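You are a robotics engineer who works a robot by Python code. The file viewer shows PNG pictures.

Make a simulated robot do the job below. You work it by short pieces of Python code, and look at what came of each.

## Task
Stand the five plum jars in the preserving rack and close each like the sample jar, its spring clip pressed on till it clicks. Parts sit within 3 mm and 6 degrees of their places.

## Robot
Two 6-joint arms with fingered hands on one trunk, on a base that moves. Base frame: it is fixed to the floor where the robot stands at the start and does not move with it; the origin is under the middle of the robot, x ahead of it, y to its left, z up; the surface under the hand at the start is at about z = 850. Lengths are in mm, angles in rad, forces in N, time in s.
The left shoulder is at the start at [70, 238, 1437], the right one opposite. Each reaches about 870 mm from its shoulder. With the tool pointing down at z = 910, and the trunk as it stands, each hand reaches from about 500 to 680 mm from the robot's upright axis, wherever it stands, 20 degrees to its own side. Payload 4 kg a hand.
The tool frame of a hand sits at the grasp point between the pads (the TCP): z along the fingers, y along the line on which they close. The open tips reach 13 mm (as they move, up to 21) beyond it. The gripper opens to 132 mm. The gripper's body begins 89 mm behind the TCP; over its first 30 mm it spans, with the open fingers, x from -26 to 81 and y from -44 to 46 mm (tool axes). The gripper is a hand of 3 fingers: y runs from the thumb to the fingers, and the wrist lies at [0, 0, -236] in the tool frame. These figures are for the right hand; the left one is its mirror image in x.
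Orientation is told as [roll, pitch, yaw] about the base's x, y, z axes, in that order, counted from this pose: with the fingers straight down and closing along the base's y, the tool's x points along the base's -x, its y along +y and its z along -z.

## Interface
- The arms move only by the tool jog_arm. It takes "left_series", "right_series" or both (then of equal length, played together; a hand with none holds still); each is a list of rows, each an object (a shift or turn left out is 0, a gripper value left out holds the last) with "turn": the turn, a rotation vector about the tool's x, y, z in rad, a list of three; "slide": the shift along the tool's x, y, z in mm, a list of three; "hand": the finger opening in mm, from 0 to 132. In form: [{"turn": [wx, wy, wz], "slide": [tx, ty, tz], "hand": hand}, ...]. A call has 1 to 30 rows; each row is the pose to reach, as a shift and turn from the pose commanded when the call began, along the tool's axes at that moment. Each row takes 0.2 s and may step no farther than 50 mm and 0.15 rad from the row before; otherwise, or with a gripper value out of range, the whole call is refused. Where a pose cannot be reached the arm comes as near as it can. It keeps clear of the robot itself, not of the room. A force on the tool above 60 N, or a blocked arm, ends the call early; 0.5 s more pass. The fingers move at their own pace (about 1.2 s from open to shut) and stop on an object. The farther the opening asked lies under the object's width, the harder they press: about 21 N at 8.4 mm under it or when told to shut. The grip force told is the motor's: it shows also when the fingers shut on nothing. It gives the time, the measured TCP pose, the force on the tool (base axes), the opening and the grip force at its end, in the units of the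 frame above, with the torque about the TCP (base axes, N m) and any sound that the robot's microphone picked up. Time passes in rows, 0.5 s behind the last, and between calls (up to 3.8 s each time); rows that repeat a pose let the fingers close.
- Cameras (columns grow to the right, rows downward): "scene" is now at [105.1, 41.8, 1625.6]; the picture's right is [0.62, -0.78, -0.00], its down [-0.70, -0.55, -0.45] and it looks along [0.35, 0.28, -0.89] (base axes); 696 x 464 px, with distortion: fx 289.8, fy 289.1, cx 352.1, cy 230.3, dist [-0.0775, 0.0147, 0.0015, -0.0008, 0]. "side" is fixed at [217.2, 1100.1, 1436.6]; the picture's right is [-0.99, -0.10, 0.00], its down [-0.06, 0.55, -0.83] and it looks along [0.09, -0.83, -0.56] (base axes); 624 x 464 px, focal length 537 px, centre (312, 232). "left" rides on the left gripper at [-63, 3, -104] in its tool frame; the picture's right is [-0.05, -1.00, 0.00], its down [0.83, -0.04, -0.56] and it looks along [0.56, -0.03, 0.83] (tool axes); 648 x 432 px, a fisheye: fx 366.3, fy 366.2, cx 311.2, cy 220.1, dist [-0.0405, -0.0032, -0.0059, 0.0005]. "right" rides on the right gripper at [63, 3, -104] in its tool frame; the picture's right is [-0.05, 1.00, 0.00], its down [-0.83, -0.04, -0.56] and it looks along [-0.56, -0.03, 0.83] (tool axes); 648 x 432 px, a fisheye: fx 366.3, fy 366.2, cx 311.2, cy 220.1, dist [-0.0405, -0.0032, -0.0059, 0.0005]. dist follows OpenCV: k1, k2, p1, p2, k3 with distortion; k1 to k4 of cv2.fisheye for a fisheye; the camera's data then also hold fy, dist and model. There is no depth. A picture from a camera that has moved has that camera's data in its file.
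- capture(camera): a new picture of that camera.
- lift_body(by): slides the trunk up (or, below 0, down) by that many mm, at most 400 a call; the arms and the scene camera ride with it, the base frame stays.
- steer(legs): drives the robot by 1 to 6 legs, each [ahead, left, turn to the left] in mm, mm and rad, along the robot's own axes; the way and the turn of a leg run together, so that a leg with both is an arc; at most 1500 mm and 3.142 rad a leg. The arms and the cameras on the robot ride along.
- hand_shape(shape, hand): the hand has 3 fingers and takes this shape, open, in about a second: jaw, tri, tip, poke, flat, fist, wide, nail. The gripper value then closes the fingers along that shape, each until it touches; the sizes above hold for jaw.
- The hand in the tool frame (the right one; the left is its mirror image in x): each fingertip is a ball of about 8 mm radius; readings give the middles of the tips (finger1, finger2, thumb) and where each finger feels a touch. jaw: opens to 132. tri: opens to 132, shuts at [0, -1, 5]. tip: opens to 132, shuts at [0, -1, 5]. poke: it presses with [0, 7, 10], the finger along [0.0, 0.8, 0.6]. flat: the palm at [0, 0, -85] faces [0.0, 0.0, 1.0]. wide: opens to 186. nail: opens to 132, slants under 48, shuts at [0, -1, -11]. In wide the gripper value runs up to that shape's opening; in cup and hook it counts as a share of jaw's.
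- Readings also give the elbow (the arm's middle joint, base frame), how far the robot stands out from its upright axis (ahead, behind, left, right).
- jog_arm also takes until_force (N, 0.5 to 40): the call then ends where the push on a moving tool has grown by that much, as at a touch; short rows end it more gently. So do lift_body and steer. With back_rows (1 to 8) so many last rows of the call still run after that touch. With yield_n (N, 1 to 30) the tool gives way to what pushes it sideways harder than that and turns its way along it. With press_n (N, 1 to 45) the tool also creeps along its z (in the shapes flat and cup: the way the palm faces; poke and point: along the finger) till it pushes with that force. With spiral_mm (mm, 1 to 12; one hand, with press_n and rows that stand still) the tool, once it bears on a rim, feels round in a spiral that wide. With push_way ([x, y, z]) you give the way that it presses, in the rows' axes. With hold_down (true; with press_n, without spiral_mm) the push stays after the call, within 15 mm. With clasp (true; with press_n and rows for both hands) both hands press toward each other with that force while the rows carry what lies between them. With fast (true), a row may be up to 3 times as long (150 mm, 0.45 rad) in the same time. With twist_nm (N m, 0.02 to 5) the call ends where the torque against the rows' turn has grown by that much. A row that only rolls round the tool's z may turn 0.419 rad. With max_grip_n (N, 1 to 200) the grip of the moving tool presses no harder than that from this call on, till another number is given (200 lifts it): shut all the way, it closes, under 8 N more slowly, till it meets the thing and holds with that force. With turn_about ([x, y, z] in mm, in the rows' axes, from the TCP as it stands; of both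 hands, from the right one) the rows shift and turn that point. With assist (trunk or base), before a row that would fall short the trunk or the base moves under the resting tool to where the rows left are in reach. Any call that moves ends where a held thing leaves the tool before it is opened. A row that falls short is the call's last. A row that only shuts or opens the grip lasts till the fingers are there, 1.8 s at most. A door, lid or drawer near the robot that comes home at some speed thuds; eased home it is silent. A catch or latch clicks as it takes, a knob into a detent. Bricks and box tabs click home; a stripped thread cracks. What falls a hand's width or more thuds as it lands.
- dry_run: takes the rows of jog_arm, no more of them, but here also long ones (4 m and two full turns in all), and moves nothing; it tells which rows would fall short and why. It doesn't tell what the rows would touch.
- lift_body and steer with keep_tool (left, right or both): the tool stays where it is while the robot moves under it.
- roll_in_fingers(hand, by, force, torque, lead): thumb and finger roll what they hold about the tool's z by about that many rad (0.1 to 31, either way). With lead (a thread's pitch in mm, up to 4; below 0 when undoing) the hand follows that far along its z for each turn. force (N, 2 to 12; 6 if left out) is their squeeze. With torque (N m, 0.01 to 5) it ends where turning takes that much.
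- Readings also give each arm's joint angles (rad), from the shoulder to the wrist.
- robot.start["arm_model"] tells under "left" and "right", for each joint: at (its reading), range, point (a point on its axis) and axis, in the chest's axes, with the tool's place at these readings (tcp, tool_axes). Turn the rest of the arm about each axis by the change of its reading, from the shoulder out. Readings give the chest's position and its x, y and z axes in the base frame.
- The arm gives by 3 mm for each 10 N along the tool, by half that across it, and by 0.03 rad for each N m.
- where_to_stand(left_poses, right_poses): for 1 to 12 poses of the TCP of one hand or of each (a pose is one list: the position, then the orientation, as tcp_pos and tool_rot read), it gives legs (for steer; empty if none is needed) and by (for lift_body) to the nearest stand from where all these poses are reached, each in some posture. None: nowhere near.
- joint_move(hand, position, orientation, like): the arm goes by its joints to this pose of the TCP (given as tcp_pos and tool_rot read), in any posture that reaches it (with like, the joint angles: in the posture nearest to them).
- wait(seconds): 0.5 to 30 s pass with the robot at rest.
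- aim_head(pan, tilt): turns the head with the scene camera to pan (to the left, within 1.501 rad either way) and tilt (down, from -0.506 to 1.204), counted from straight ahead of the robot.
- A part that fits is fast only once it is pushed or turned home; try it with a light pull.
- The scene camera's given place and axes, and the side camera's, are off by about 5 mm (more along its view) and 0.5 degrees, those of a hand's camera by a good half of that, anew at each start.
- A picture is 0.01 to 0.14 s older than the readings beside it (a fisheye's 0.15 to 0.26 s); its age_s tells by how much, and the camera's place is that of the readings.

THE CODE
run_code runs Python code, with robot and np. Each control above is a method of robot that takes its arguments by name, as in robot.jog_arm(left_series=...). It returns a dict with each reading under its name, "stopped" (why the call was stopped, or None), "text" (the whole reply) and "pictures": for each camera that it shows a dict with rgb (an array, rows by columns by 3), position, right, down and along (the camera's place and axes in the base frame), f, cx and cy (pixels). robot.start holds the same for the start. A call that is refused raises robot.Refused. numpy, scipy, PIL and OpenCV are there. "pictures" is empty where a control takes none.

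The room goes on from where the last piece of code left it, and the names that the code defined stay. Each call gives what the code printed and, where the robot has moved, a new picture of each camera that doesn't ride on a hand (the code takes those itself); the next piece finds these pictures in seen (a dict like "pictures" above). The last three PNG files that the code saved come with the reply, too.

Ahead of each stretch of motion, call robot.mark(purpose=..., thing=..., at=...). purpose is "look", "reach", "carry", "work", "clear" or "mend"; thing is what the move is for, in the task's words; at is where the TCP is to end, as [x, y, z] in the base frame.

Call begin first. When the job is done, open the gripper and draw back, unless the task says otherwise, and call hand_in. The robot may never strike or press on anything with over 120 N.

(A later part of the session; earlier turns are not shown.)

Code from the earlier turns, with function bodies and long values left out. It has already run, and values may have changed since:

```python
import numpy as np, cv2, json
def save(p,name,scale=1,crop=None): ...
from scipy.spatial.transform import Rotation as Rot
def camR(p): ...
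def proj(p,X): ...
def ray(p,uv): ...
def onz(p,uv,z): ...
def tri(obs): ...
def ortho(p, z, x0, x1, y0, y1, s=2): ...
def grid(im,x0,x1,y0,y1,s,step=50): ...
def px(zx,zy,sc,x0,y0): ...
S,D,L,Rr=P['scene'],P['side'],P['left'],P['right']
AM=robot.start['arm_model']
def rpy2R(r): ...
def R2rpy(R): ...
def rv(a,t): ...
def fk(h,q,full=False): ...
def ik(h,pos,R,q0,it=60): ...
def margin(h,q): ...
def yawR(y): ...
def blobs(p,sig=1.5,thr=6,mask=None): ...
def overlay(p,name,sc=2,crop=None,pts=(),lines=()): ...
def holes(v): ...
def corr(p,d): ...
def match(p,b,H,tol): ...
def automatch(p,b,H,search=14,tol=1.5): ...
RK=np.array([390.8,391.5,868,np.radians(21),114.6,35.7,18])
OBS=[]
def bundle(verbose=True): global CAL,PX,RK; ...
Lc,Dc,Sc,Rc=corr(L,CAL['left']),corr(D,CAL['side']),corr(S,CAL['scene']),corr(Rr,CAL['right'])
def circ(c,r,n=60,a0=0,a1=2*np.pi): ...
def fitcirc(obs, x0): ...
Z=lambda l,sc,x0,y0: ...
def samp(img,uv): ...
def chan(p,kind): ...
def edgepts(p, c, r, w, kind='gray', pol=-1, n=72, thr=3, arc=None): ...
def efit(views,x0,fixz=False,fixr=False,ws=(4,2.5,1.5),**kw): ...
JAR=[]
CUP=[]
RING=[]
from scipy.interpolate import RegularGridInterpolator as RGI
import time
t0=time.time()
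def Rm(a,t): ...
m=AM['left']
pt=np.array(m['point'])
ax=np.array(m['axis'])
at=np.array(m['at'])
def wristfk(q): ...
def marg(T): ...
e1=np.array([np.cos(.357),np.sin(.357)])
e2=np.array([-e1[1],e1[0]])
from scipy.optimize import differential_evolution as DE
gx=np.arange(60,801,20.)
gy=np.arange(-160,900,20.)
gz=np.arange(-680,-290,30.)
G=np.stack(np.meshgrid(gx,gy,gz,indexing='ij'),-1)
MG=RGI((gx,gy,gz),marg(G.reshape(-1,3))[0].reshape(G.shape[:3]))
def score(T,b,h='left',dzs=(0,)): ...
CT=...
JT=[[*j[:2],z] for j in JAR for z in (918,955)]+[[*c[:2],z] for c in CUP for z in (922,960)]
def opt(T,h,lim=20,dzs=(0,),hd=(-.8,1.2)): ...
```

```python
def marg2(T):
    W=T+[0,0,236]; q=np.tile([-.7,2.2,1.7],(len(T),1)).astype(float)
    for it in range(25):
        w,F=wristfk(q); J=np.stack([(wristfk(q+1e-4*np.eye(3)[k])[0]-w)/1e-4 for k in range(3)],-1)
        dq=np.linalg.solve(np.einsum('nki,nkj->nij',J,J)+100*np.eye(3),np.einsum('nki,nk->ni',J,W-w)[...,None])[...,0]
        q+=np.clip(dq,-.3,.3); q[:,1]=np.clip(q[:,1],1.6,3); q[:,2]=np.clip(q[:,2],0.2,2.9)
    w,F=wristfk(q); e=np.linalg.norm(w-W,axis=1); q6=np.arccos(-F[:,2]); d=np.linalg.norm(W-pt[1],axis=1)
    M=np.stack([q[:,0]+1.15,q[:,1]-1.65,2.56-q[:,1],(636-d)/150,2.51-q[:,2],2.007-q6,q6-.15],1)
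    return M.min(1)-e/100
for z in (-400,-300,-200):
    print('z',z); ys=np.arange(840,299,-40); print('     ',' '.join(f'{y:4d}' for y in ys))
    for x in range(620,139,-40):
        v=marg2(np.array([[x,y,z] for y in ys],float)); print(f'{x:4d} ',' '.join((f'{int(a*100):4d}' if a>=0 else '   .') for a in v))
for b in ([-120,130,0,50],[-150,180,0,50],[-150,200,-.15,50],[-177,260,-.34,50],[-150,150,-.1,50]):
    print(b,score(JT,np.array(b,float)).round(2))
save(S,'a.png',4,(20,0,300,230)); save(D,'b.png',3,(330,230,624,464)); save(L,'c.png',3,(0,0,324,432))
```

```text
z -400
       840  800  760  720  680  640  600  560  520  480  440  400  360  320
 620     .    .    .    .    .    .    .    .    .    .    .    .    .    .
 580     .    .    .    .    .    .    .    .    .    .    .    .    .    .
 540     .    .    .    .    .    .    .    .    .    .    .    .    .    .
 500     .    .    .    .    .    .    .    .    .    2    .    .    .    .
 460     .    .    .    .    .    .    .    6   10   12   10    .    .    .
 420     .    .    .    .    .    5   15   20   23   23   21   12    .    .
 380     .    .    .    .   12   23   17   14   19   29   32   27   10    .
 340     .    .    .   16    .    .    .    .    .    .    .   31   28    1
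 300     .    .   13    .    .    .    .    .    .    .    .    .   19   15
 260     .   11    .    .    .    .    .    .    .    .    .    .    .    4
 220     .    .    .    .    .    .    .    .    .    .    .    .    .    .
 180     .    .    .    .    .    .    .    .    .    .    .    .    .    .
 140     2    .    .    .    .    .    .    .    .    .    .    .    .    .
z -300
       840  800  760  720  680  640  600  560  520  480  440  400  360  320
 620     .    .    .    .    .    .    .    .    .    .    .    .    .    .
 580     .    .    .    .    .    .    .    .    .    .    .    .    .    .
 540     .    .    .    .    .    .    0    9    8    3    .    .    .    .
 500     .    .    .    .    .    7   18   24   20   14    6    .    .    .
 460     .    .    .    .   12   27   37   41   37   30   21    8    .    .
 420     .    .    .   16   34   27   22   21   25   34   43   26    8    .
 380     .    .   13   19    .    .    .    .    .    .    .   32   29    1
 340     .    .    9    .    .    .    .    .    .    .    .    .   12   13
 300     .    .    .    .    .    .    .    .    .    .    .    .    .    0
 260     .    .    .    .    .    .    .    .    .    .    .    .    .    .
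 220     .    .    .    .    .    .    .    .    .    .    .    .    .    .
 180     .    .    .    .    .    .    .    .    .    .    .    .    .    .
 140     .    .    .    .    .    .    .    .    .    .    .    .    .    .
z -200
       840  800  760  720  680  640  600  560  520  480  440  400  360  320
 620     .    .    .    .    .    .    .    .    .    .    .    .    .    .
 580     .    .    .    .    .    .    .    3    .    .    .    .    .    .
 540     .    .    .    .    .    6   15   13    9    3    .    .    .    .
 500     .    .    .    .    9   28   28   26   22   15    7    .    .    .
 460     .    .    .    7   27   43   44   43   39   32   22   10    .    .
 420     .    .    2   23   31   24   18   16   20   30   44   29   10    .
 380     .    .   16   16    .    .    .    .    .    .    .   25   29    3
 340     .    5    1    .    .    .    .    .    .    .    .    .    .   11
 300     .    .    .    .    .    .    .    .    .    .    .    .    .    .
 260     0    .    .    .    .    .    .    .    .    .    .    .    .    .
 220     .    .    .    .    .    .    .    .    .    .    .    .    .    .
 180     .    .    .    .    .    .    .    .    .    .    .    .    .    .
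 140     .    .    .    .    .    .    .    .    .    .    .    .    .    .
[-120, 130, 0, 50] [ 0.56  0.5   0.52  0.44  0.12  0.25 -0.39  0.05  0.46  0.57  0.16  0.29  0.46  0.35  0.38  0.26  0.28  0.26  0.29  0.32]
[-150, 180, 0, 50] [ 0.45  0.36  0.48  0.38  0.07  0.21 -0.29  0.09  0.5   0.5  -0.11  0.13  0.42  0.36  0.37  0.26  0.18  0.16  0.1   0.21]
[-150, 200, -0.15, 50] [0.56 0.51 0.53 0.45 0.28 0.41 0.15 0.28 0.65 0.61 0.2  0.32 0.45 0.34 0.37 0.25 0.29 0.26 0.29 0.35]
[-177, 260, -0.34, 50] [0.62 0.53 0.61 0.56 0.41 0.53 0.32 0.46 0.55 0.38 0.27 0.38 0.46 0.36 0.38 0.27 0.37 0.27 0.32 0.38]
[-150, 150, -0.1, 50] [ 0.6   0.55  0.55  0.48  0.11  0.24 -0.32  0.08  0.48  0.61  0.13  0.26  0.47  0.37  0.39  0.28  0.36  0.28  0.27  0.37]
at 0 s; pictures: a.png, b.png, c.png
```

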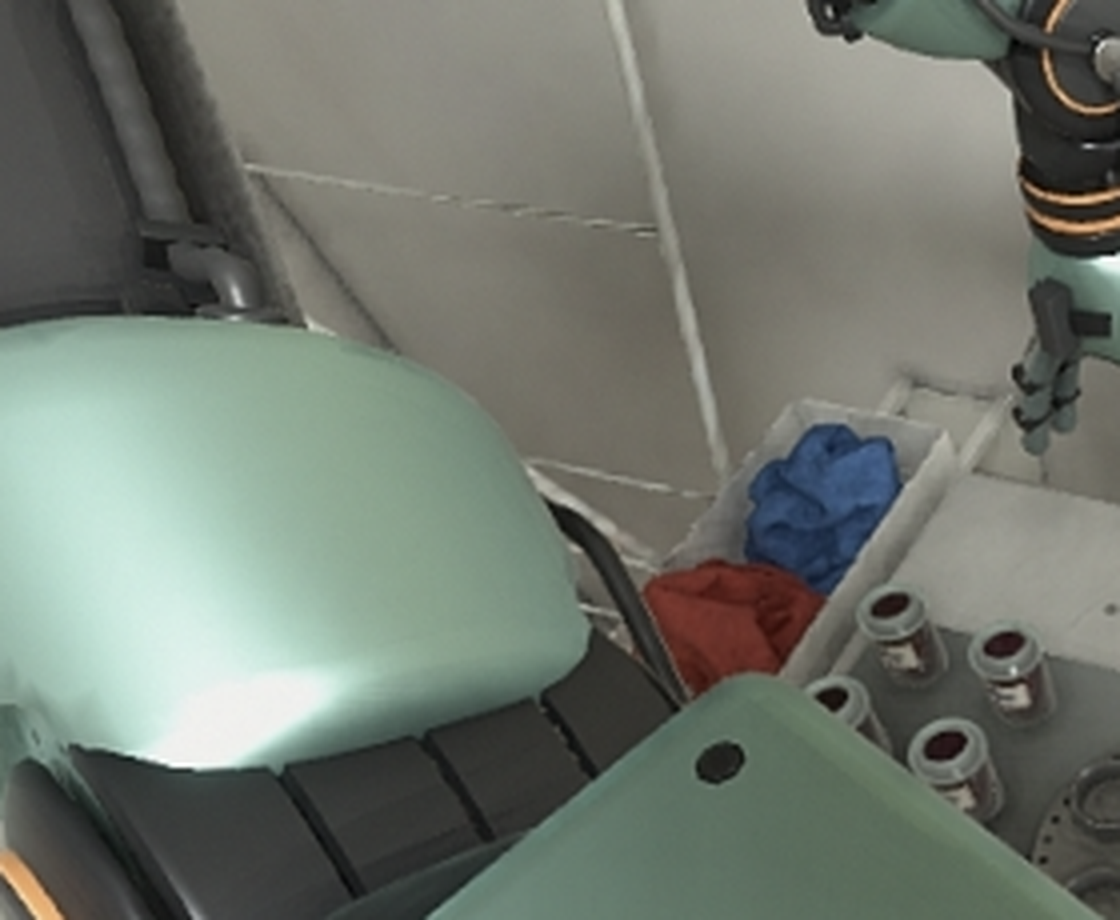

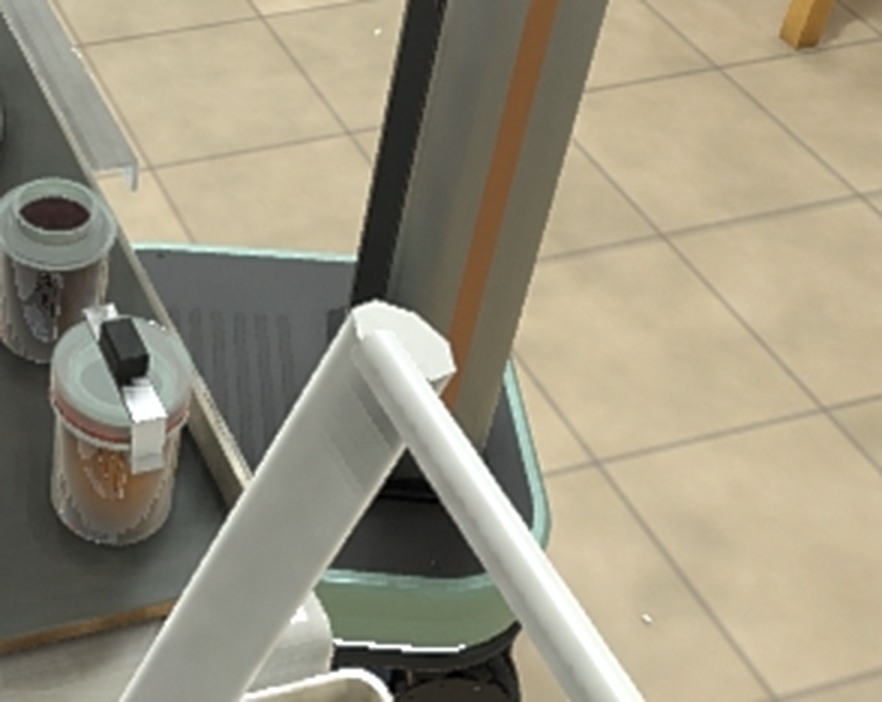

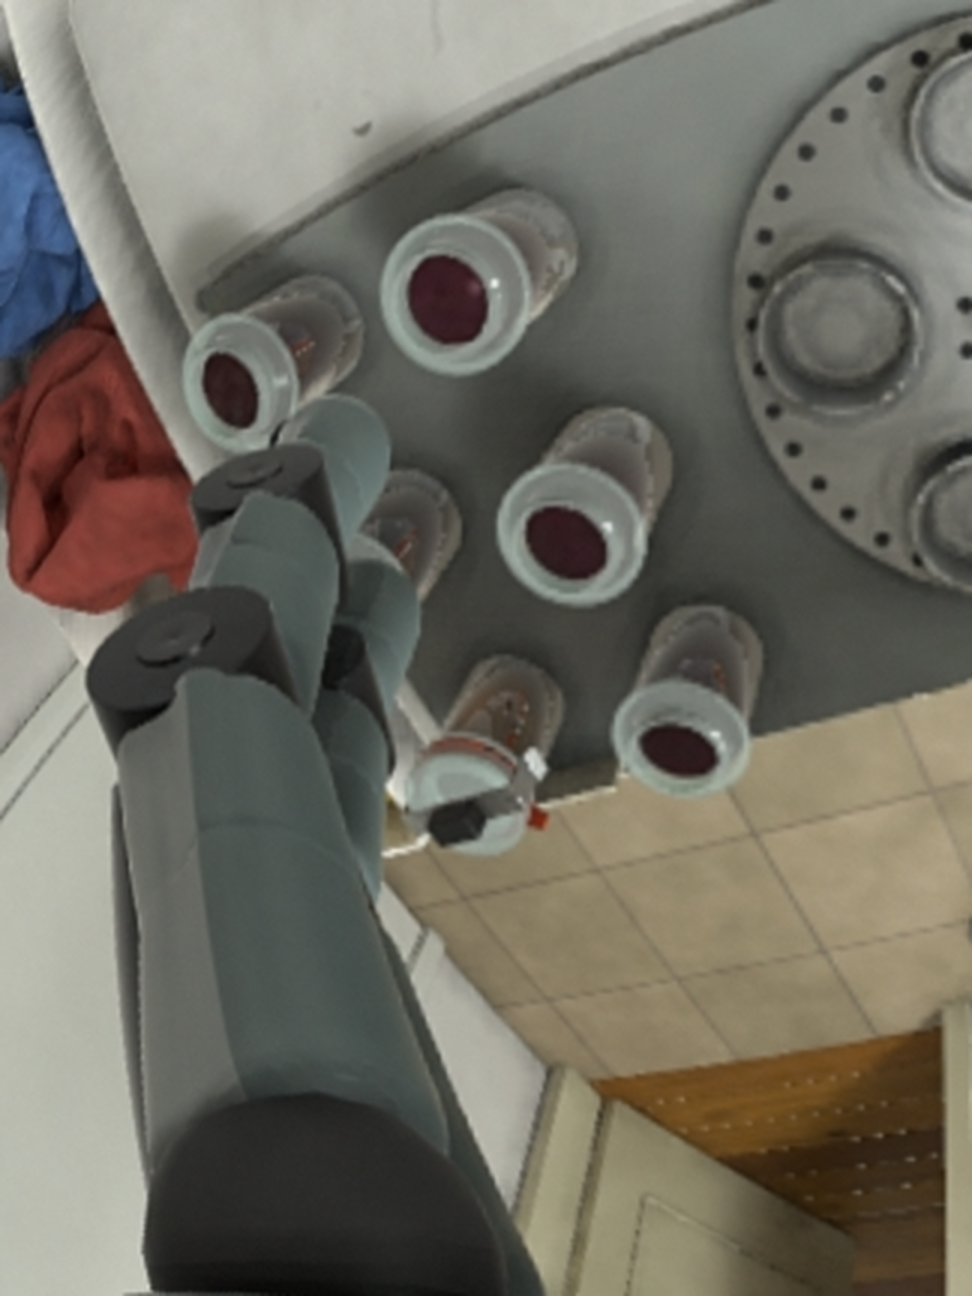

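```python
ST=dict(robot.start)
def upd(r):
    global ST
    ST={**ST,**{k:v for k,v in r.items() if k!='pictures'}}; return r
def brief(r,h):
    extra=[l for l in r['text'].split('\n') if not any(l.startswith(k) for k in ('left_','right_','t:','trunk','robot x','stands','chest','head'))]
    print(f"t {r['t']} pos",np.array(r[h+'_tcp_pos']),'rot',np.round(r[h+'_tool_rot'],3).tolist(),'F',r[h+'_ft_force'],'T',r[h+'_wrist_torque'],'w',r[h+'_gripper_width'],'g',r[h+'_grip_force'],'stopped',r['stopped'],extra)
def leg_to(b):
    x,y,h=ST['robot x, y, heading']; th=b[2]-h; c,s=np.cos(h),np.sin(h); d=np.array([b[0]-x,b[1]-y]); d=np.array([d[0]*c+d[1]*s,-d[0]*s+d[1]*c])
    if abs(th)>1e-3: d=np.linalg.solve(np.array([[np.sin(th),-(1-np.cos(th))],[1-np.cos(th),np.sin(th)]])/th,d)
    return [float(d[0]),float(d[1]),float(th)]
PICS=[]
def snap(h):
    r=upd(robot.capture(camera=h)); p=r['pictures'][h]; p['cam']=h
    if h in('left','right'):
        p['tcp']=np.array(r[h+'_tcp_pos']); p['rot']=np.array(r[h+'_tool_rot']); p['tips']=np.array(r[h+'_fingertips'])
    PICS.append(p); return p
def addrack(p,sig=None,hide=None):
    c=p['cam']; pc=corr(p,CAL[c]); d=np.linalg.norm(pc['position']-RK[:3]); sig=sig or max(1.0,p['f']*1.9/d)
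    b=blobs(p,sig,20); I,U=automatch(pc,b,holes(RK),12,1.2*max(1,sig/1.6)); print('holes',len(I),'sig',round(sig,1))
    if len(I)>=8: OBS.append((c,p,I,U))
    return I,U
print(score(JT,np.array([-170,250,-.3,50])).min())
robot.mark(purpose='reach',thing='plum jars',at=[385,540,1217])
r=upd(robot.steer(legs=[leg_to([-170,250,-.3])])); print(r['text'])
r=upd(robot.lift_body(by=45)); print(r['text'])
p=snap('left'); I,U=addrack(p); overlay(p,'a.png',2,pts=U); bundle()
```

```text
0.2641263607453313
t: 2.7
left_tcp_pos: [371.2, 545.0, 1167.3]
left_tool_rot: [0.0, 0.001, -0.295]
left_ft_force: [-0.4, -0.2, -0.5]
left_wrist_torque: [0.01, -0.01, 0.0]
left_gripper_width: 132.0
left_grip_force: 0.0
left_shape: jaw
left_fingertips: [[-12.1, 74.1, 5.8], [12.0, 74.3, 4.5], [0.6, -75.3, 4.6]]
left_joint angles: [-0.49, 2.19, 0.0, 1.892, -1.129, 0.915, -1.243]
left_elbow: [142.3, 673.1, 1588.9]
right_tcp_pos: [273.5, -134.0, 1030.8]
right_tool_rot: [-0.002, 0.002, -0.295]
right_ft_force: [-0.5, 0.2, 0.0]
right_wrist_torque: [-0.04, -0.01, 0.0]
right_gripper_width: 131.7
right_grip_force: 0.1
right_shape: jaw
right_fingertips: [[11.5, 73.1, 4.8], [-11.6, 74.6, 5.2], [0.2, -75.7, 4.1]]
right_joint angles: [0.471, 0.0, 0.0, 1.529, 0.0, -2.0, -1.571]
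right_elbow: [-16.5, -49.9, 1165.9]
trunk travel left (down, up): [-883.0, 57.0]
robot x, y, heading: [-179.4, 251.2, -0.298]
stands out: [583.0, 266.0, 576.0, 322.0]
chest position: [-174.9, 251.9, 1435.8]
chest axes: [[0.9569, -0.2905, -0.0021], [0.2905, 0.9569, -0.0012], [0.0024, 0.0006, 1.0]]
head pan, tilt: [0.67, 1.098]
t: 3.9
left_tcp_pos: [372.0, 544.6, 1211.3]
left_tool_rot: [0.0, 0.001, -0.295]
left_ft_force: [0.5, -0.1, -0.1]
left_wrist_torque: [0.02, 0.0, -0.02]
left_gripper_width: 132.0
left_grip_force: 0.0
left_shape: jaw
left_fingertips: [[-12.1, 74.1, 5.8], [12.0, 74.3, 4.5], [0.6, -75.3, 4.6]]
left_joint angles: [-0.483, 2.19, 0.0, 1.892, -1.129, 0.922, -1.243]
left_elbow: [140.4, 672.0, 1627.9]
right_tcp_pos: [274.0, -134.9, 1076.1]
right_tool_rot: [-0.002, 0.002, -0.295]
right_ft_force: [0.3, 1.3, 0.1]
right_wrist_torque: [0.04, 0.02, 0.0]
right_gripper_width: 131.7
right_grip_force: 0.0
right_shape: jaw
right_fingertips: [[11.5, 73.1, 4.8], [-11.6, 74.6, 5.2], [0.2, -75.7, 4.1]]
right_joint angles: [0.473, 0.0, 0.0, 1.534, -0.002, -2.007, -1.571]
right_elbow: [-13.4, -47.0, 1207.0]
trunk travel left (down, up): [-928.0, 12.0]
robot x, y, heading: [-179.4, 251.1, -0.298]
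stands out: [583.0, 266.0, 576.0, 322.0]
chest position: [-174.1, 249.4, 1479.6]
chest axes: [[0.9568, -0.2906, -0.0028], [0.2906, 0.9568, -0.0011], [0.003, 0.0003, 1.0]]
head pan, tilt: [0.67, 1.098]
Traceback (most recent call last):
  File "code15", line 28, in <module>
    p=snap('left'); I,U=addrack(p); overlay(p,'a.png',2,pts=U); bundle()
  File "code15", line 17, in snap
    p['tcp']=np.array(r[h+'_tcp_pos']); p['rot']=np.array(r[h+'_tool_rot']); p['tips']=np.array(r[h+'_fingertips'])
                      ~^^^^^^^^^^^^^^
KeyError: 'left_tcp_pos'
at 4 s; pictures: scene, side
```

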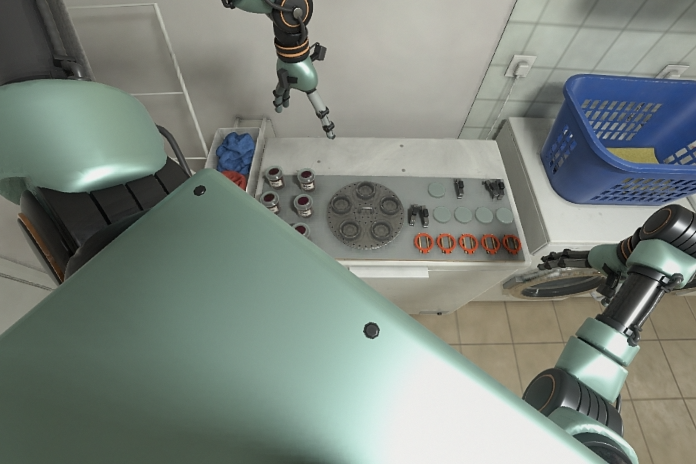

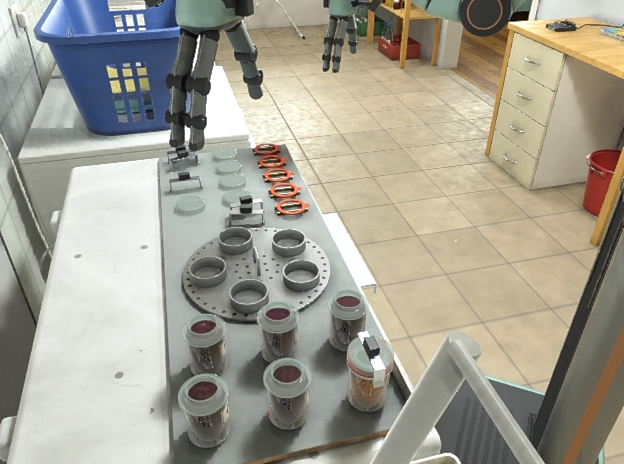

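```python
def snap(h):
    r=robot.capture(camera=h); p=r['pictures'][h]; p['cam']=h
    if h in('left','right'):
        p['tcp']=np.array(ST[h+'_tcp_pos']); p['rot']=np.array(ST[h+'_tool_rot']); p['tips']=np.array(ST[h+'_fingertips'])
    PICS.append(p); return p
p=snap('left'); I,U=addrack(p); overlay(p,'a.png',2,pts=U); L1=p
print('cam in tool',rpy2R(p['rot']).T@(p['position']-p['tcp']), rpy2R(robot.start['left_tool_rot']).T@(L['position']-np.array(robot.start['left_tcp_pos'])))
p=snap('right'); I,U=addrack(p); overlay(p,'b.png',2,pts=U); R1=p
p=snap('scene'); 
b=blobs(p,1.0,5); I,U=automatch(corr(p,CAL['scene']),b,holes(RK),4,1.0); print(len(I)); OBS.append(('scene',p,I,U))
bundle()
```

```text
holes 28 sig 1.5
cam in tool [ -63.2     3.56 -103.36] [ -63.      2.6  -103.44]
holes 1 sig 1.1
46
rack [384.27 389.52 864.82   0.36 116.26  36.12  18.17] 20.37336578102857 sd [1.45 1.44 2.07 0.   0.34 0.12 0.11]
left [0.48 2.4  0.67] [-0.35 -0.01  0.41] sd [1.39 1.61 1.53] [0.11 0.1  0.13]
right [-0.09  2.91  1.23] [-0.1  -0.04  0.06] sd [1.88 1.98 1.97] [0.18 0.17 0.17]
side [-0.75  2.13  1.43] [-0.49  0.15 -0.04] sd [2.29 2.15 2.4 ] [0.08 0.12 0.11]
scene [2.83 0.45 1.12] [-0.31 -0.    0.11] sd [2.58 2.56 2.59] [0.15 0.14 0.14]
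  left 48 rms 0.17 [-0.18 -0.28 -0.08] [ 0.03  0.   -0.04]
  side 42 rms 0.12 [-0.02 -0.    0.01] [-0.   -0.01  0.  ]
  scene 42 rms 0.15 [-0.01  0.08 -0.06] [-0.02 -0.01  0.01]
  left 28 rms 0.13 [0.21 0.26 0.03] [-0.04  0.01  0.06]
  scene 46 rms 0.17 [ 0.01 -0.04  0.07] [-0.  0.  0.]
ring1 [352.61 187.68 867.32] [[0.0, 0.1], [-0.1, 0.0], [-0.0, 0.1]]
ring5 [449.05 -71.95 867.32] [[0.1, -0.0], [-0.0, -0.1], [-0.2, 0.0]]
ring3 [400.75  57.83 867.61] [[0.1, -0.0], [0.2, -0.2], [-0.1, -0.1]]
lid4 [541.83 -35.36 867.64] [[0.0, -0.1], [0.1, 0.0], [-0.3, 0.4], [-0.1, 0.3]]
lid3 [517.88  29.59 867.96] [[-0.1, -0.3], [-0.0, 0.4], [0.3, 0.2], [-0.0, 0.0]]
lidA [557.17 197.45 867.67] [[0.0, -0.0], [0.0, 0.0]]
at 4 s; pictures: a.png, b.png
```

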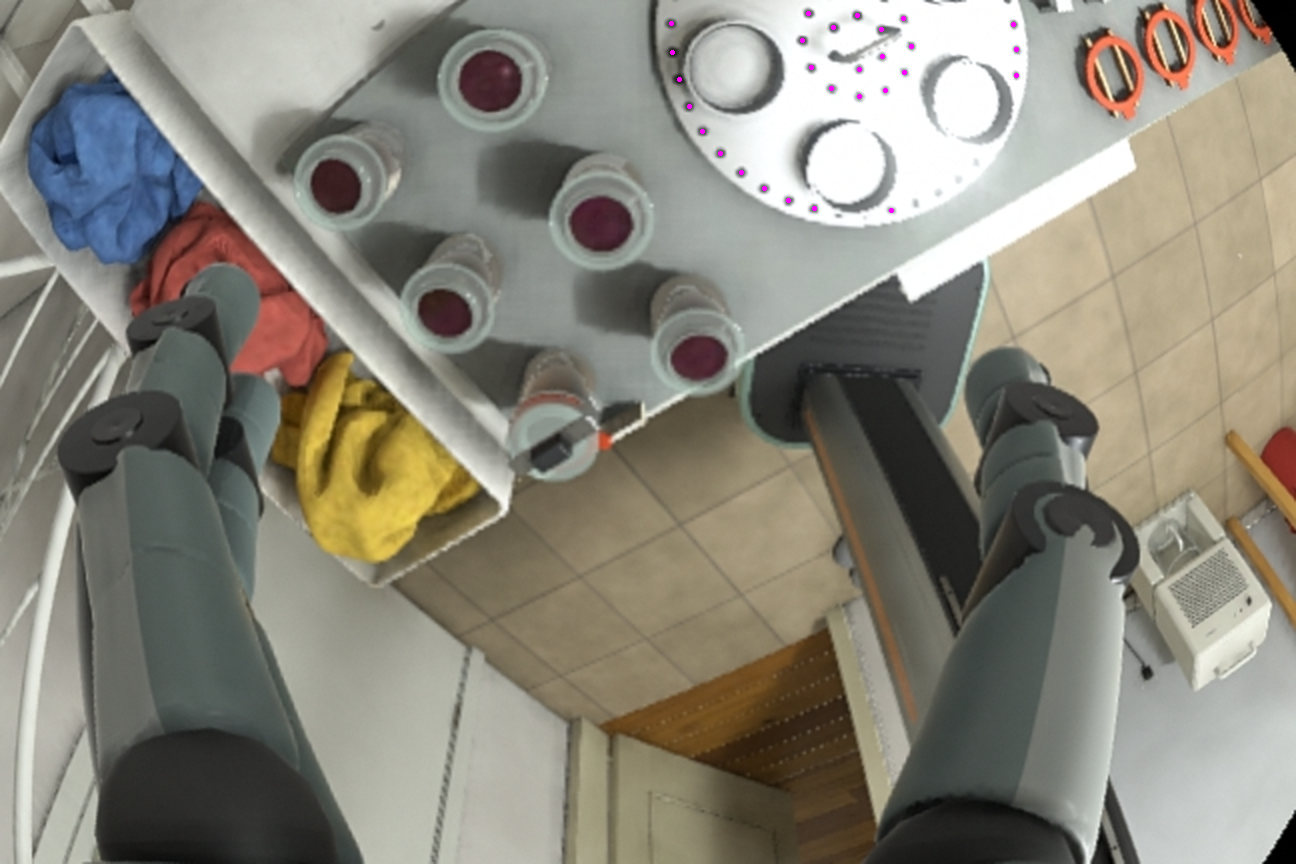

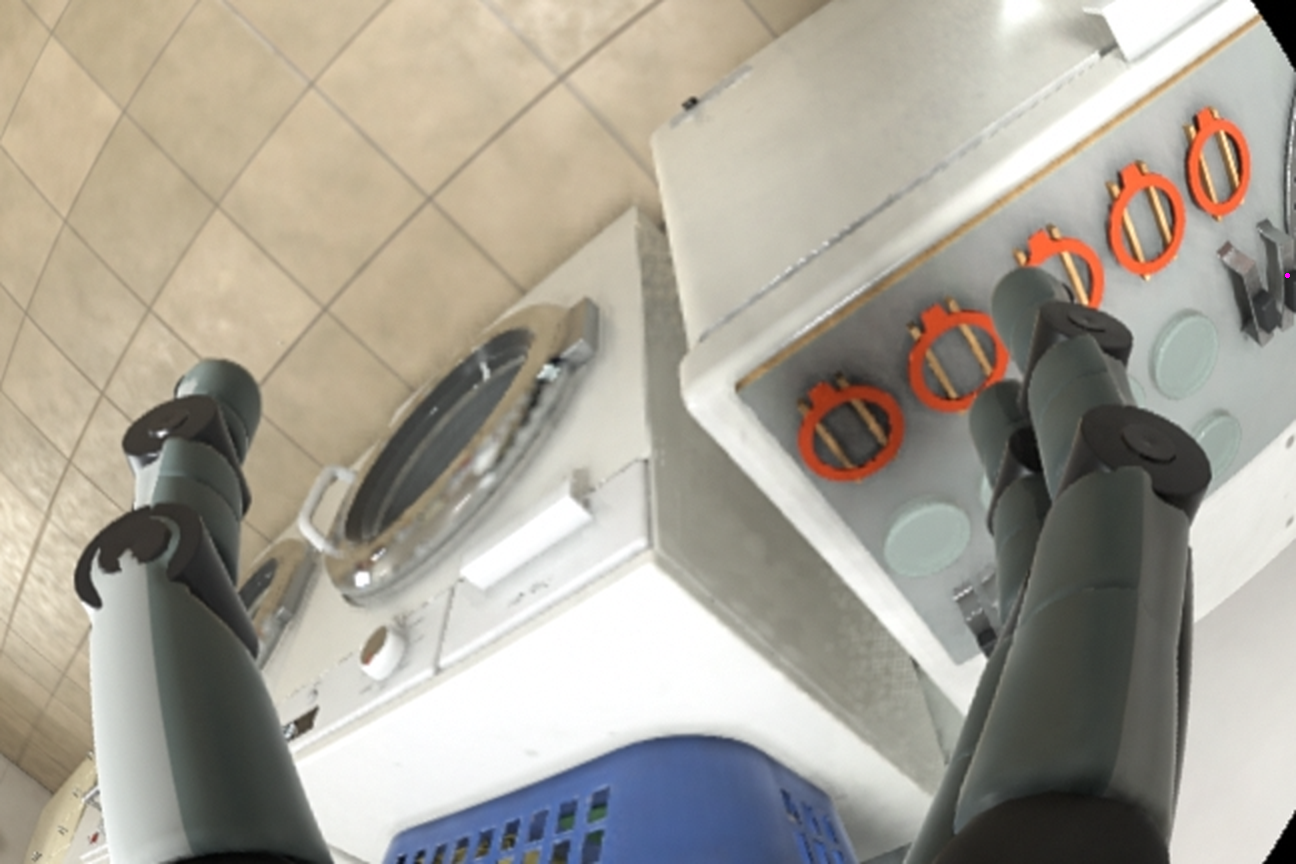

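```python
S1=corr(PICS[-1],CAL['scene']); Sc=corr(S,CAL['scene'])
X,e=tri([(Sc,(185,58)),(S1,(184,93))]); print(X,e,X[:2]@e1,X[:2]@e2)
X,e=tri([(Sc,(198,124)),(S1,(204,157))]); print(X,e,X[:2]@e1,X[:2]@e2)
def chest(): 
    x,y,h=ST['robot x, y, heading']; return np.array([x,y,ST['chest position'][2]]),Rot.from_euler('z',h).as_matrix()
def ikw(h,pos,yaw,q0):
    c,Rc_=chest(); return ik(h,Rc_.T@(np.array(pos)-c),Rc_.T@yawR(yaw),q0)
q,e=ikw('left',[317,569,1040],-2.0,[0,.7,0,1.7,.7,-1.6,0]); print(q,e)
q0=np.array(ST['left_joint angles']); c,Rc_=chest()
for t in np.linspace(0,1,7):
    T,A,pts,_=fk('left',q0+(q-q0)*t,True); T=c+Rc_@T; E=c+Rc_@pts[3]; print(T,round(T[:2]@e2),E,round(E[:2]@e2),(Rc_@A)[:,2])
Lc1=corr(L1,CAL['left']); Lc=corr(L,CAL['left']); Dc=corr(D,CAL['side'])
for i in range(5):
    JAR[i]=efit([Lc1,Dc]+([Lc] if i<3 else []),[*JAR[i][:2],925.5,29.5]); print(JAR[i],efit.q)
```

```text
[ 498.34 1077.08 1049.89] [[0.0, 0.2], [-0.1, -0.2]] 843.3199370336771 835.0182923086287
[ 412.3  1050.05  831.38] [[-0.0, -0.0], [0.0, 0.0]] 753.2598757717707 839.7613205123955
[-0.15  0.94  0.    1.85  0.93 -1.59  0.09] 0.0003512652064203773
[ 364.96  543.65 1216.05] 382 [ 137.5   673.94 1631.85] 583 [ 0. -0. -1.]
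[ 426.33  452.85 1242.68] 275 [ 116.15  714.87 1585.06] 629 [ 0.3  -0.52 -0.8 ]
[ 508.21  458.89 1301.75] 252 [  94.51  742.62 1530.14] 663 [ 0.68 -0.58 -0.44]
[ 556.79  548.67 1308.39] 319 [  74.17  755.81 1469.88] 682 [ 0.93 -0.25 -0.28]
[ 535.58  637.69 1229.42] 410 [  56.36  753.74 1407.43] 687 [ 0.87  0.13 -0.47]
[ 445.19  646.46 1111.97] 450 [  41.87  736.51 1346.19] 675 [ 0.52  0.22 -0.82]
[ 317.  569. 1040.] 422 [  31.01  704.95 1289.53] 650 [-0.  0. -1.]
[223.89 533.38 923.73  29.01] (110, 182)
[317.98 568.46 924.05  29.11] (118, 186)
[411.54 603.27 924.51  29.41] (111, 188)
[385.15 704.58 926.86  28.99] (84, 114)
[291.21 669.98 926.45  29.51] (71, 116)
at 4 s; pictures: none, as the robot has not moved
```

```python
robot.mark(purpose='reach',thing='plum jar 1',at=[318,568,1040])
r=upd(robot.joint_move(hand='left',position=[318,568,1040],orientation=[0,0,-2.0],like=[float(v) for v in q])); brief(r,'left'); print(r['left_joint angles'],r['chest position'])
p=snap('left'); L2=p; I,U=addrack(p); overlay(p,'a.png',2,pts=U,lines=[proj(corr(p,CAL['left']),circ(x,x[3])) for x in JAR])
```

```text
t 9.1 pos [ 318.3  568.5 1040.3] rot [-0.002, -0.002, -2.0] F [-0.5, 0.4, 0.0] T [0.01, 0.01, 0.01] w 132.0 g 0.0 stopped None []
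[-0.169, 0.953, 0.0, 1.862, 0.934, -1.574, 0.101] [-174.9, 249.4, 1482.9]
holes 9 sig 2.2
at 9 s; pictures: scene, side, a.png
```

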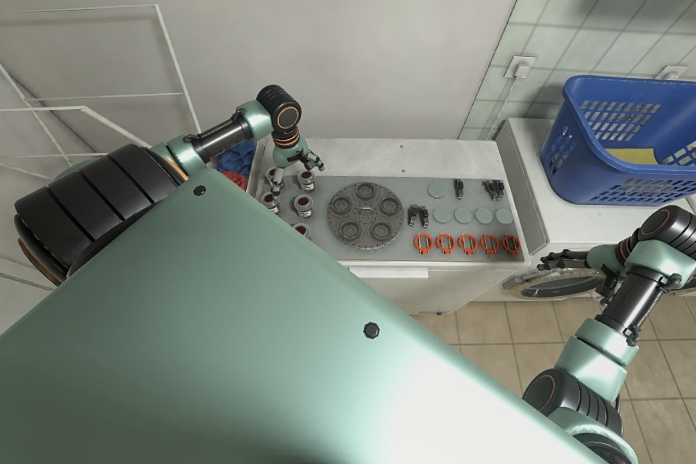

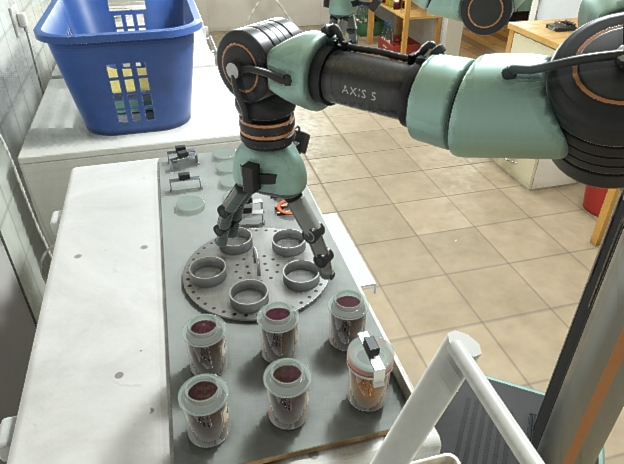

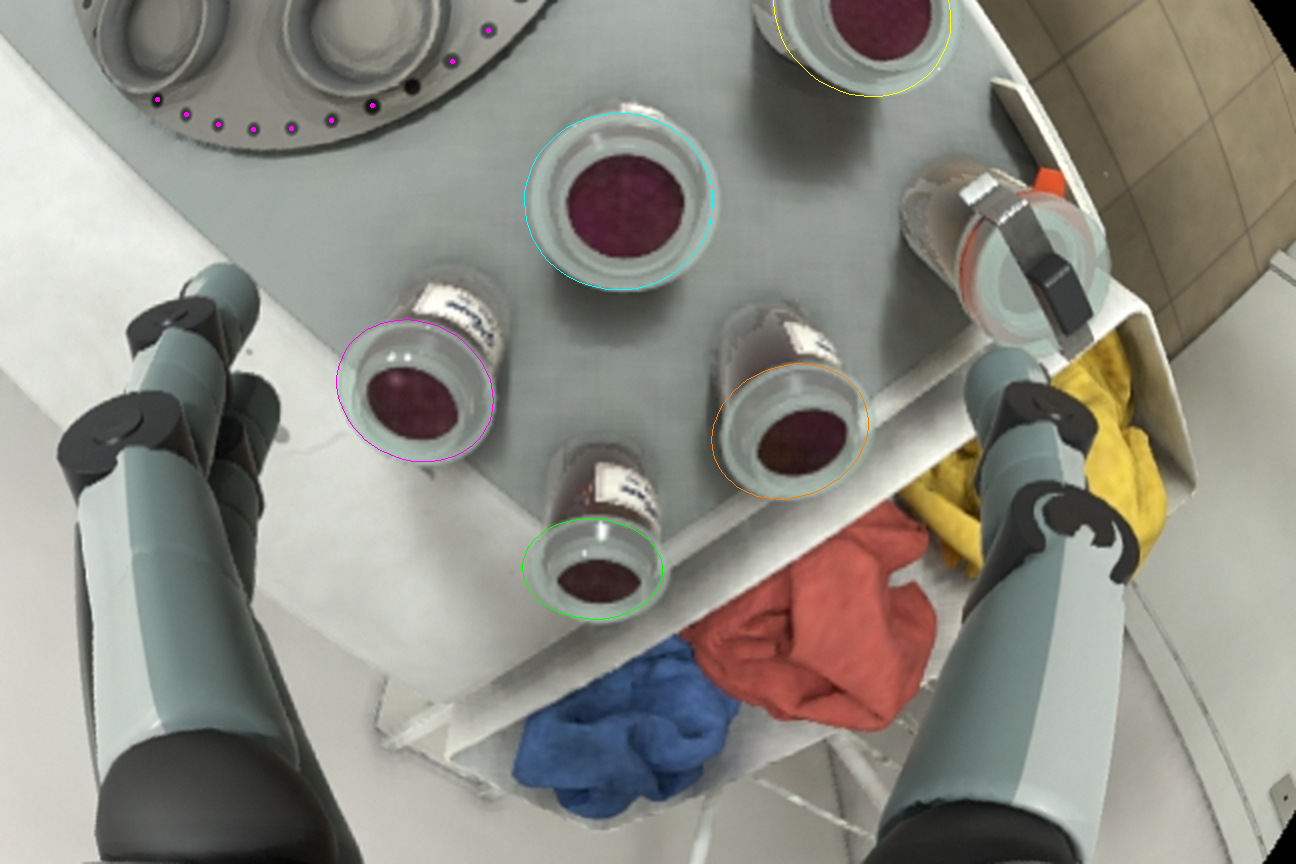

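```python
bundle()
def ballsil(p,C,r,n=50):
    d=C-p['position']; Dd=np.linalg.norm(d); d/=Dd; u=np.cross(d,[0.3,0.2,1.]); u/=np.linalg.norm(u); v=np.cross(d,u); a=np.linspace(0,2*np.pi,n); s=r/Dd
    return proj(p,p['position']+100*(d*np.sqrt(1-s*s)+s*(np.outer(np.cos(a),u)+np.outer(np.sin(a),v))))
def tipsW(p): return p['tcp']+p['tips']@rpy2R(p['rot']).T
pc=corr(L2,CAL['left'])
overlay(pc,'a.png',10,(70,115,160,225),lines=[ballsil(pc,C,8) for C in tipsW(pc)])
pc1=corr(L1,CAL['left'])
overlay(pc1,'b.png',10,(465,155,555,245),lines=[ballsil(pc1,C,8) for C in tipsW(pc1)])
save(L2,'c.png',8,(440,60,580,190))
```

```text
rack [383.3  390.53 865.23   0.36 116.19  36.1   18.16] 20.358935246015793 sd [0.55 0.61 1.99 0.   0.31 0.11 0.11]
left [-0.74  2.93  1.22] [-0.39  0.02  0.45] sd [0.58 1.19 1.46] [0.11 0.09 0.13]
right [0.25 2.26 0.68] [-0.07 -0.01  0.06] sd [1.86 1.67 1.85] [0.17 0.17 0.17]
side [-0.19  2.43  0.83] [-0.49  0.17 -0.03] sd [1.83 1.97 1.93] [0.08 0.12 0.11]
scene [1.64 0.4  1.06] [-0.33 -0.01  0.13] sd [2.31 2.39 2.34] [0.15 0.14 0.14]
  left 48 rms 0.17 [-0.23 -0.2  -0.21] [ 0.03 -0.01 -0.05]
  side 42 rms 0.12 [-0.02 -0.    0.  ] [-0.   -0.01  0.  ]
  scene 42 rms 0.15 [-0.04  0.05 -0.04] [-0.01 -0.02  0.01]
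  left 28 rms 0.13 [0.3  0.33 0.03] [-0.05  0.02  0.07]
  scene 46 rms 0.17 [ 0.01 -0.02  0.06] [-0.01  0.01  0.  ]
  left 9 rms 0.16 [-0.08 -0.09  0.15] [0. 0. 0.]
ring1 [351.58 188.6  867.61] [[0.0, 0.1], [-0.1, 0.0], [-0.0, 0.1]]
ring5 [447.91 -71.01 867.66] [[0.1, -0.0], [-0.0, -0.1], [-0.2, 0.0]]
ring3 [399.67  58.75 867.91] [[0.1, -0.0], [0.2, -0.2], [-0.1, -0.1]]
lid4 [540.82 -34.75 867.69] [[0.1, -0.0], [0.1, 0.0], [-0.3, 0.4], [-0.0, 0.2]]
lid3 [516.84  30.25 868.01] [[-0.0, -0.2], [-0.0, 0.4], [0.3, 0.1], [0.0, 0.0]]
lidA [556.09 198.28 867.92] [[0.0, -0.0], [0.0, 0.0]]
at 9 s; pictures: a.png, b.png, c.png
```

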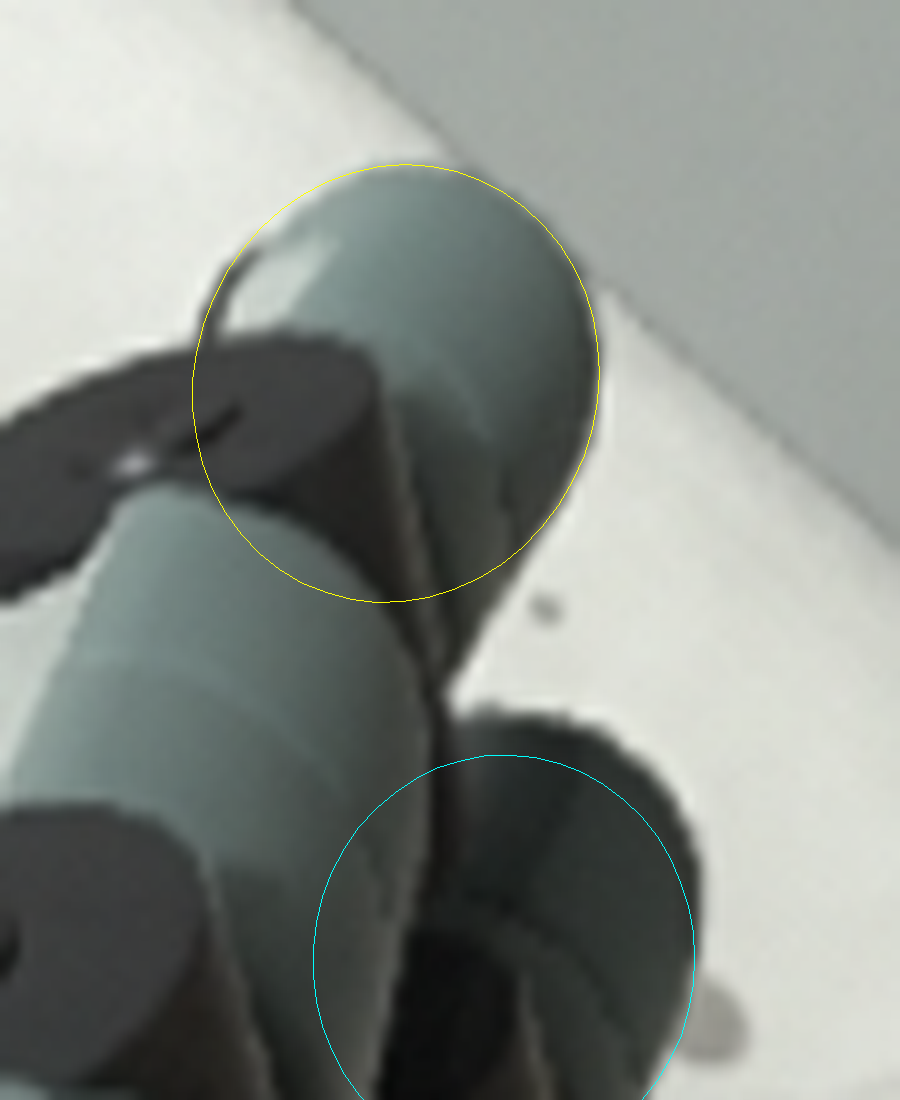

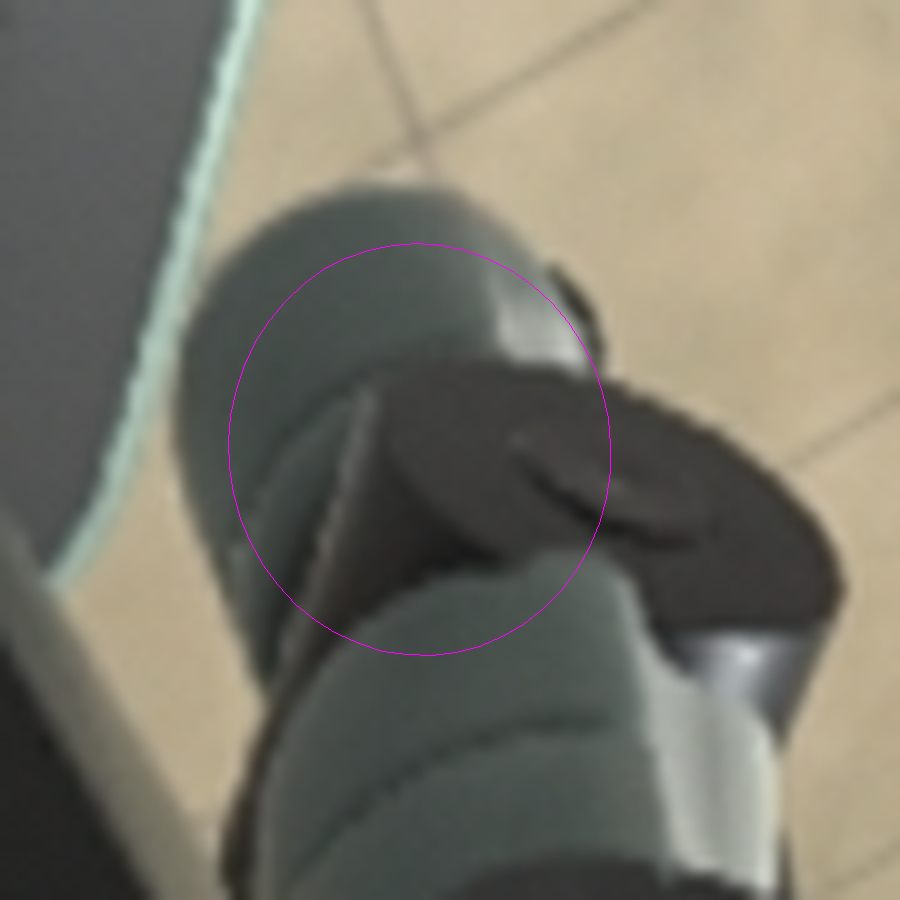

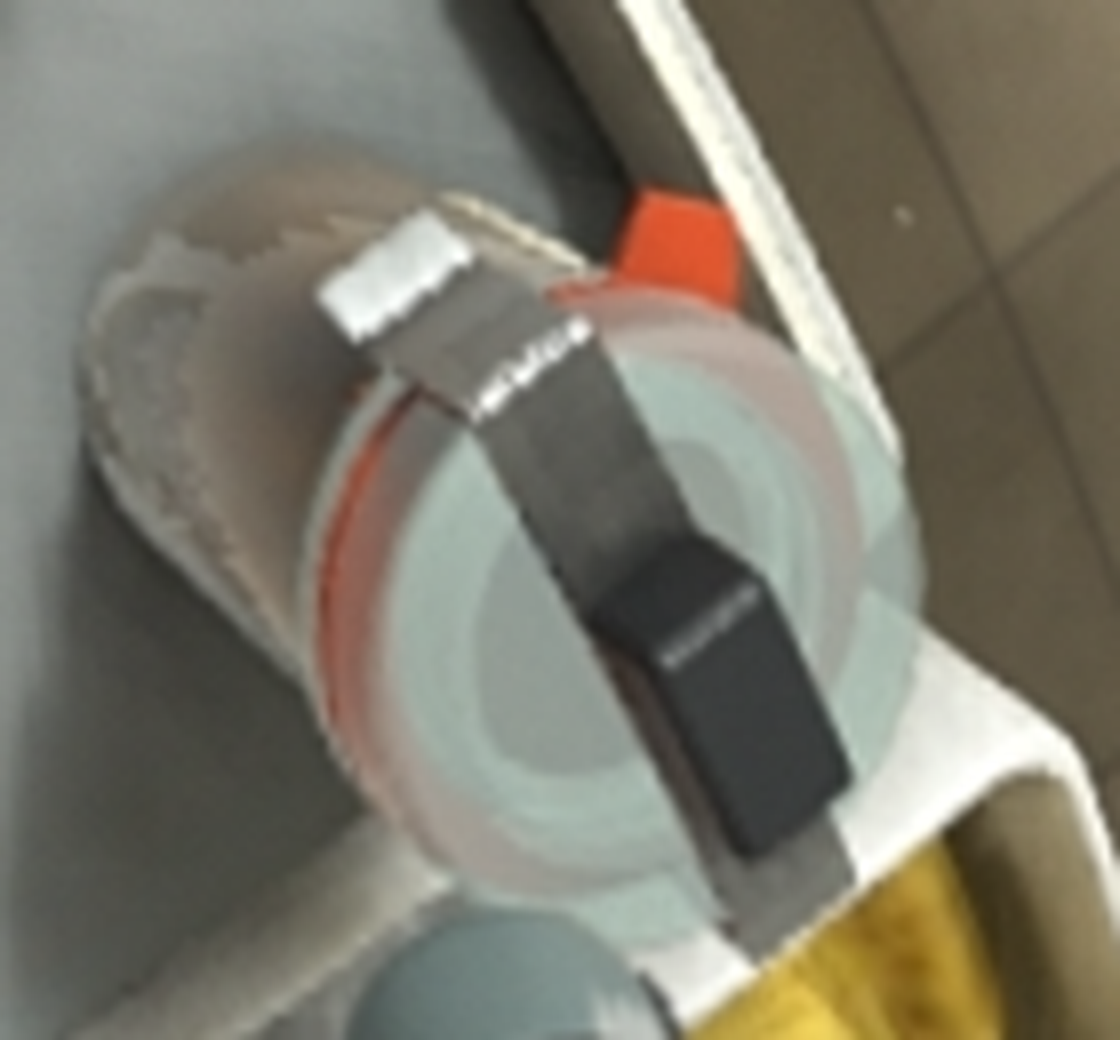

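```python
def C_(p): return corr(p,CAL[p.get('cam')])
L['cam']='left'; D['cam']='side'; S['cam']='scene'; Rr['cam']='right'
Lc,Lc1,Lc2,Dc=C_(L),C_(L1),C_(L2),C_(D)
zl=lambda x,y:px(x,y,8,440,60); zd=lambda x,y:px(x,y,9,300,280); z0=lambda x,y:px(x,y,8,110,190)
K=[tri([(Lc2,zl(*a)),(Dc,zd(*b))]) for a,b in (((665,665),(575,512)),((760,585),(662,503)),((852,785),(718,612)),((752,858),(630,630)))]
for k in K: print('knob corner',k)
B=[tri([(Lc2,zl(*a)),(Dc,zd(*b))]) for a,b in (((475,420),(520,480)),((595,325),(610,462)),((860,885),(768,800)),((752,968),(665,815)))]
for k in B: print('band corner',k)
print('tab',tri([(Lc2,zl(683,195)),(Lc,z0(580,678))]))
print('foot',onz(Lc2,np.array([zl(318,293),zl(430,210)]),917))
Kc=np.mean([k[0] for k in K],0); print('knob centre',Kc); d=(B[0][0]+B[1][0]-B[2][0]-B[3][0])/2; print('clip dir',np.degrees(np.arctan2(d[1],d[0])),np.linalg.norm(d))
for i in range(5):
    JAR[i]=efit([Lc2,Lc1,Dc]+([Lc] if i<3 else []),[*JAR[i][:2],925.5,29.5],pol=0); 
    n=efit([Lc2,Lc1,Dc],[*JAR[i][:2],935,16.5],pol=1,ws=(2,1.5)); print(JAR[i],efit.q,n)
save(L2,'a.png',8,(250,40,375,160))
```

```text
knob corner (array([200.31, 625.81, 957.86]), [[-1.0, 0.4], [0.6, -0.2]])
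knob corner (array([189.02, 622.18, 956.83]), [[-0.2, 0.1], [0.1, -0.1]])
knob corner (array([181.54, 642.44, 957.69]), [[-0.2, 0.1], [0.1, -0.1]])
knob corner (array([192.77, 646.27, 957.28]), [[-0.7, 0.3], [0.4, -0.2]])
band corner (array([208.  , 607.27, 944.52]), [[-0.6, 0.3], [0.3, -0.1]])
band corner (array([195.4 , 602.38, 944.55]), [[-0.6, 0.3], [0.4, -0.1]])
band corner (array([173.62, 662.2 , 944.56]), [[-0.8, 0.3], [0.6, -0.2]])
band corner (array([186.91, 666.45, 944.97]), [[-1.0, 0.4], [0.7, -0.2]])
tab (array([176.84, 599.18, 931.41]), [[0.1, 0.3], [0.1, -0.0]])
foot [[208.41 604.32 917.  ]
 [195.75 599.81 917.  ]]
knob centre [190.91 634.18 957.42]
clip dir -70.18604672834593 63.24158366311454
[222.83 534.09 924.18  29.2 ] (92, 148) [223.33 533.46 936.29  17.22]
[317.3  569.15 925.42  29.42] (94, 149) [316.88 567.78 935.09  16.6 ]
[411.12 603.7  927.16  29.33] (118, 173) [411.69 603.44 935.72  16.84]
[383.61 705.92 926.55  29.9 ] (97, 153) [384.06 705.66 934.7   16.21]
[290.15 671.22 926.61  29.95] (85, 146) [290.11 670.9  934.88  16.27]
at 9 s; pictures: a.png
```

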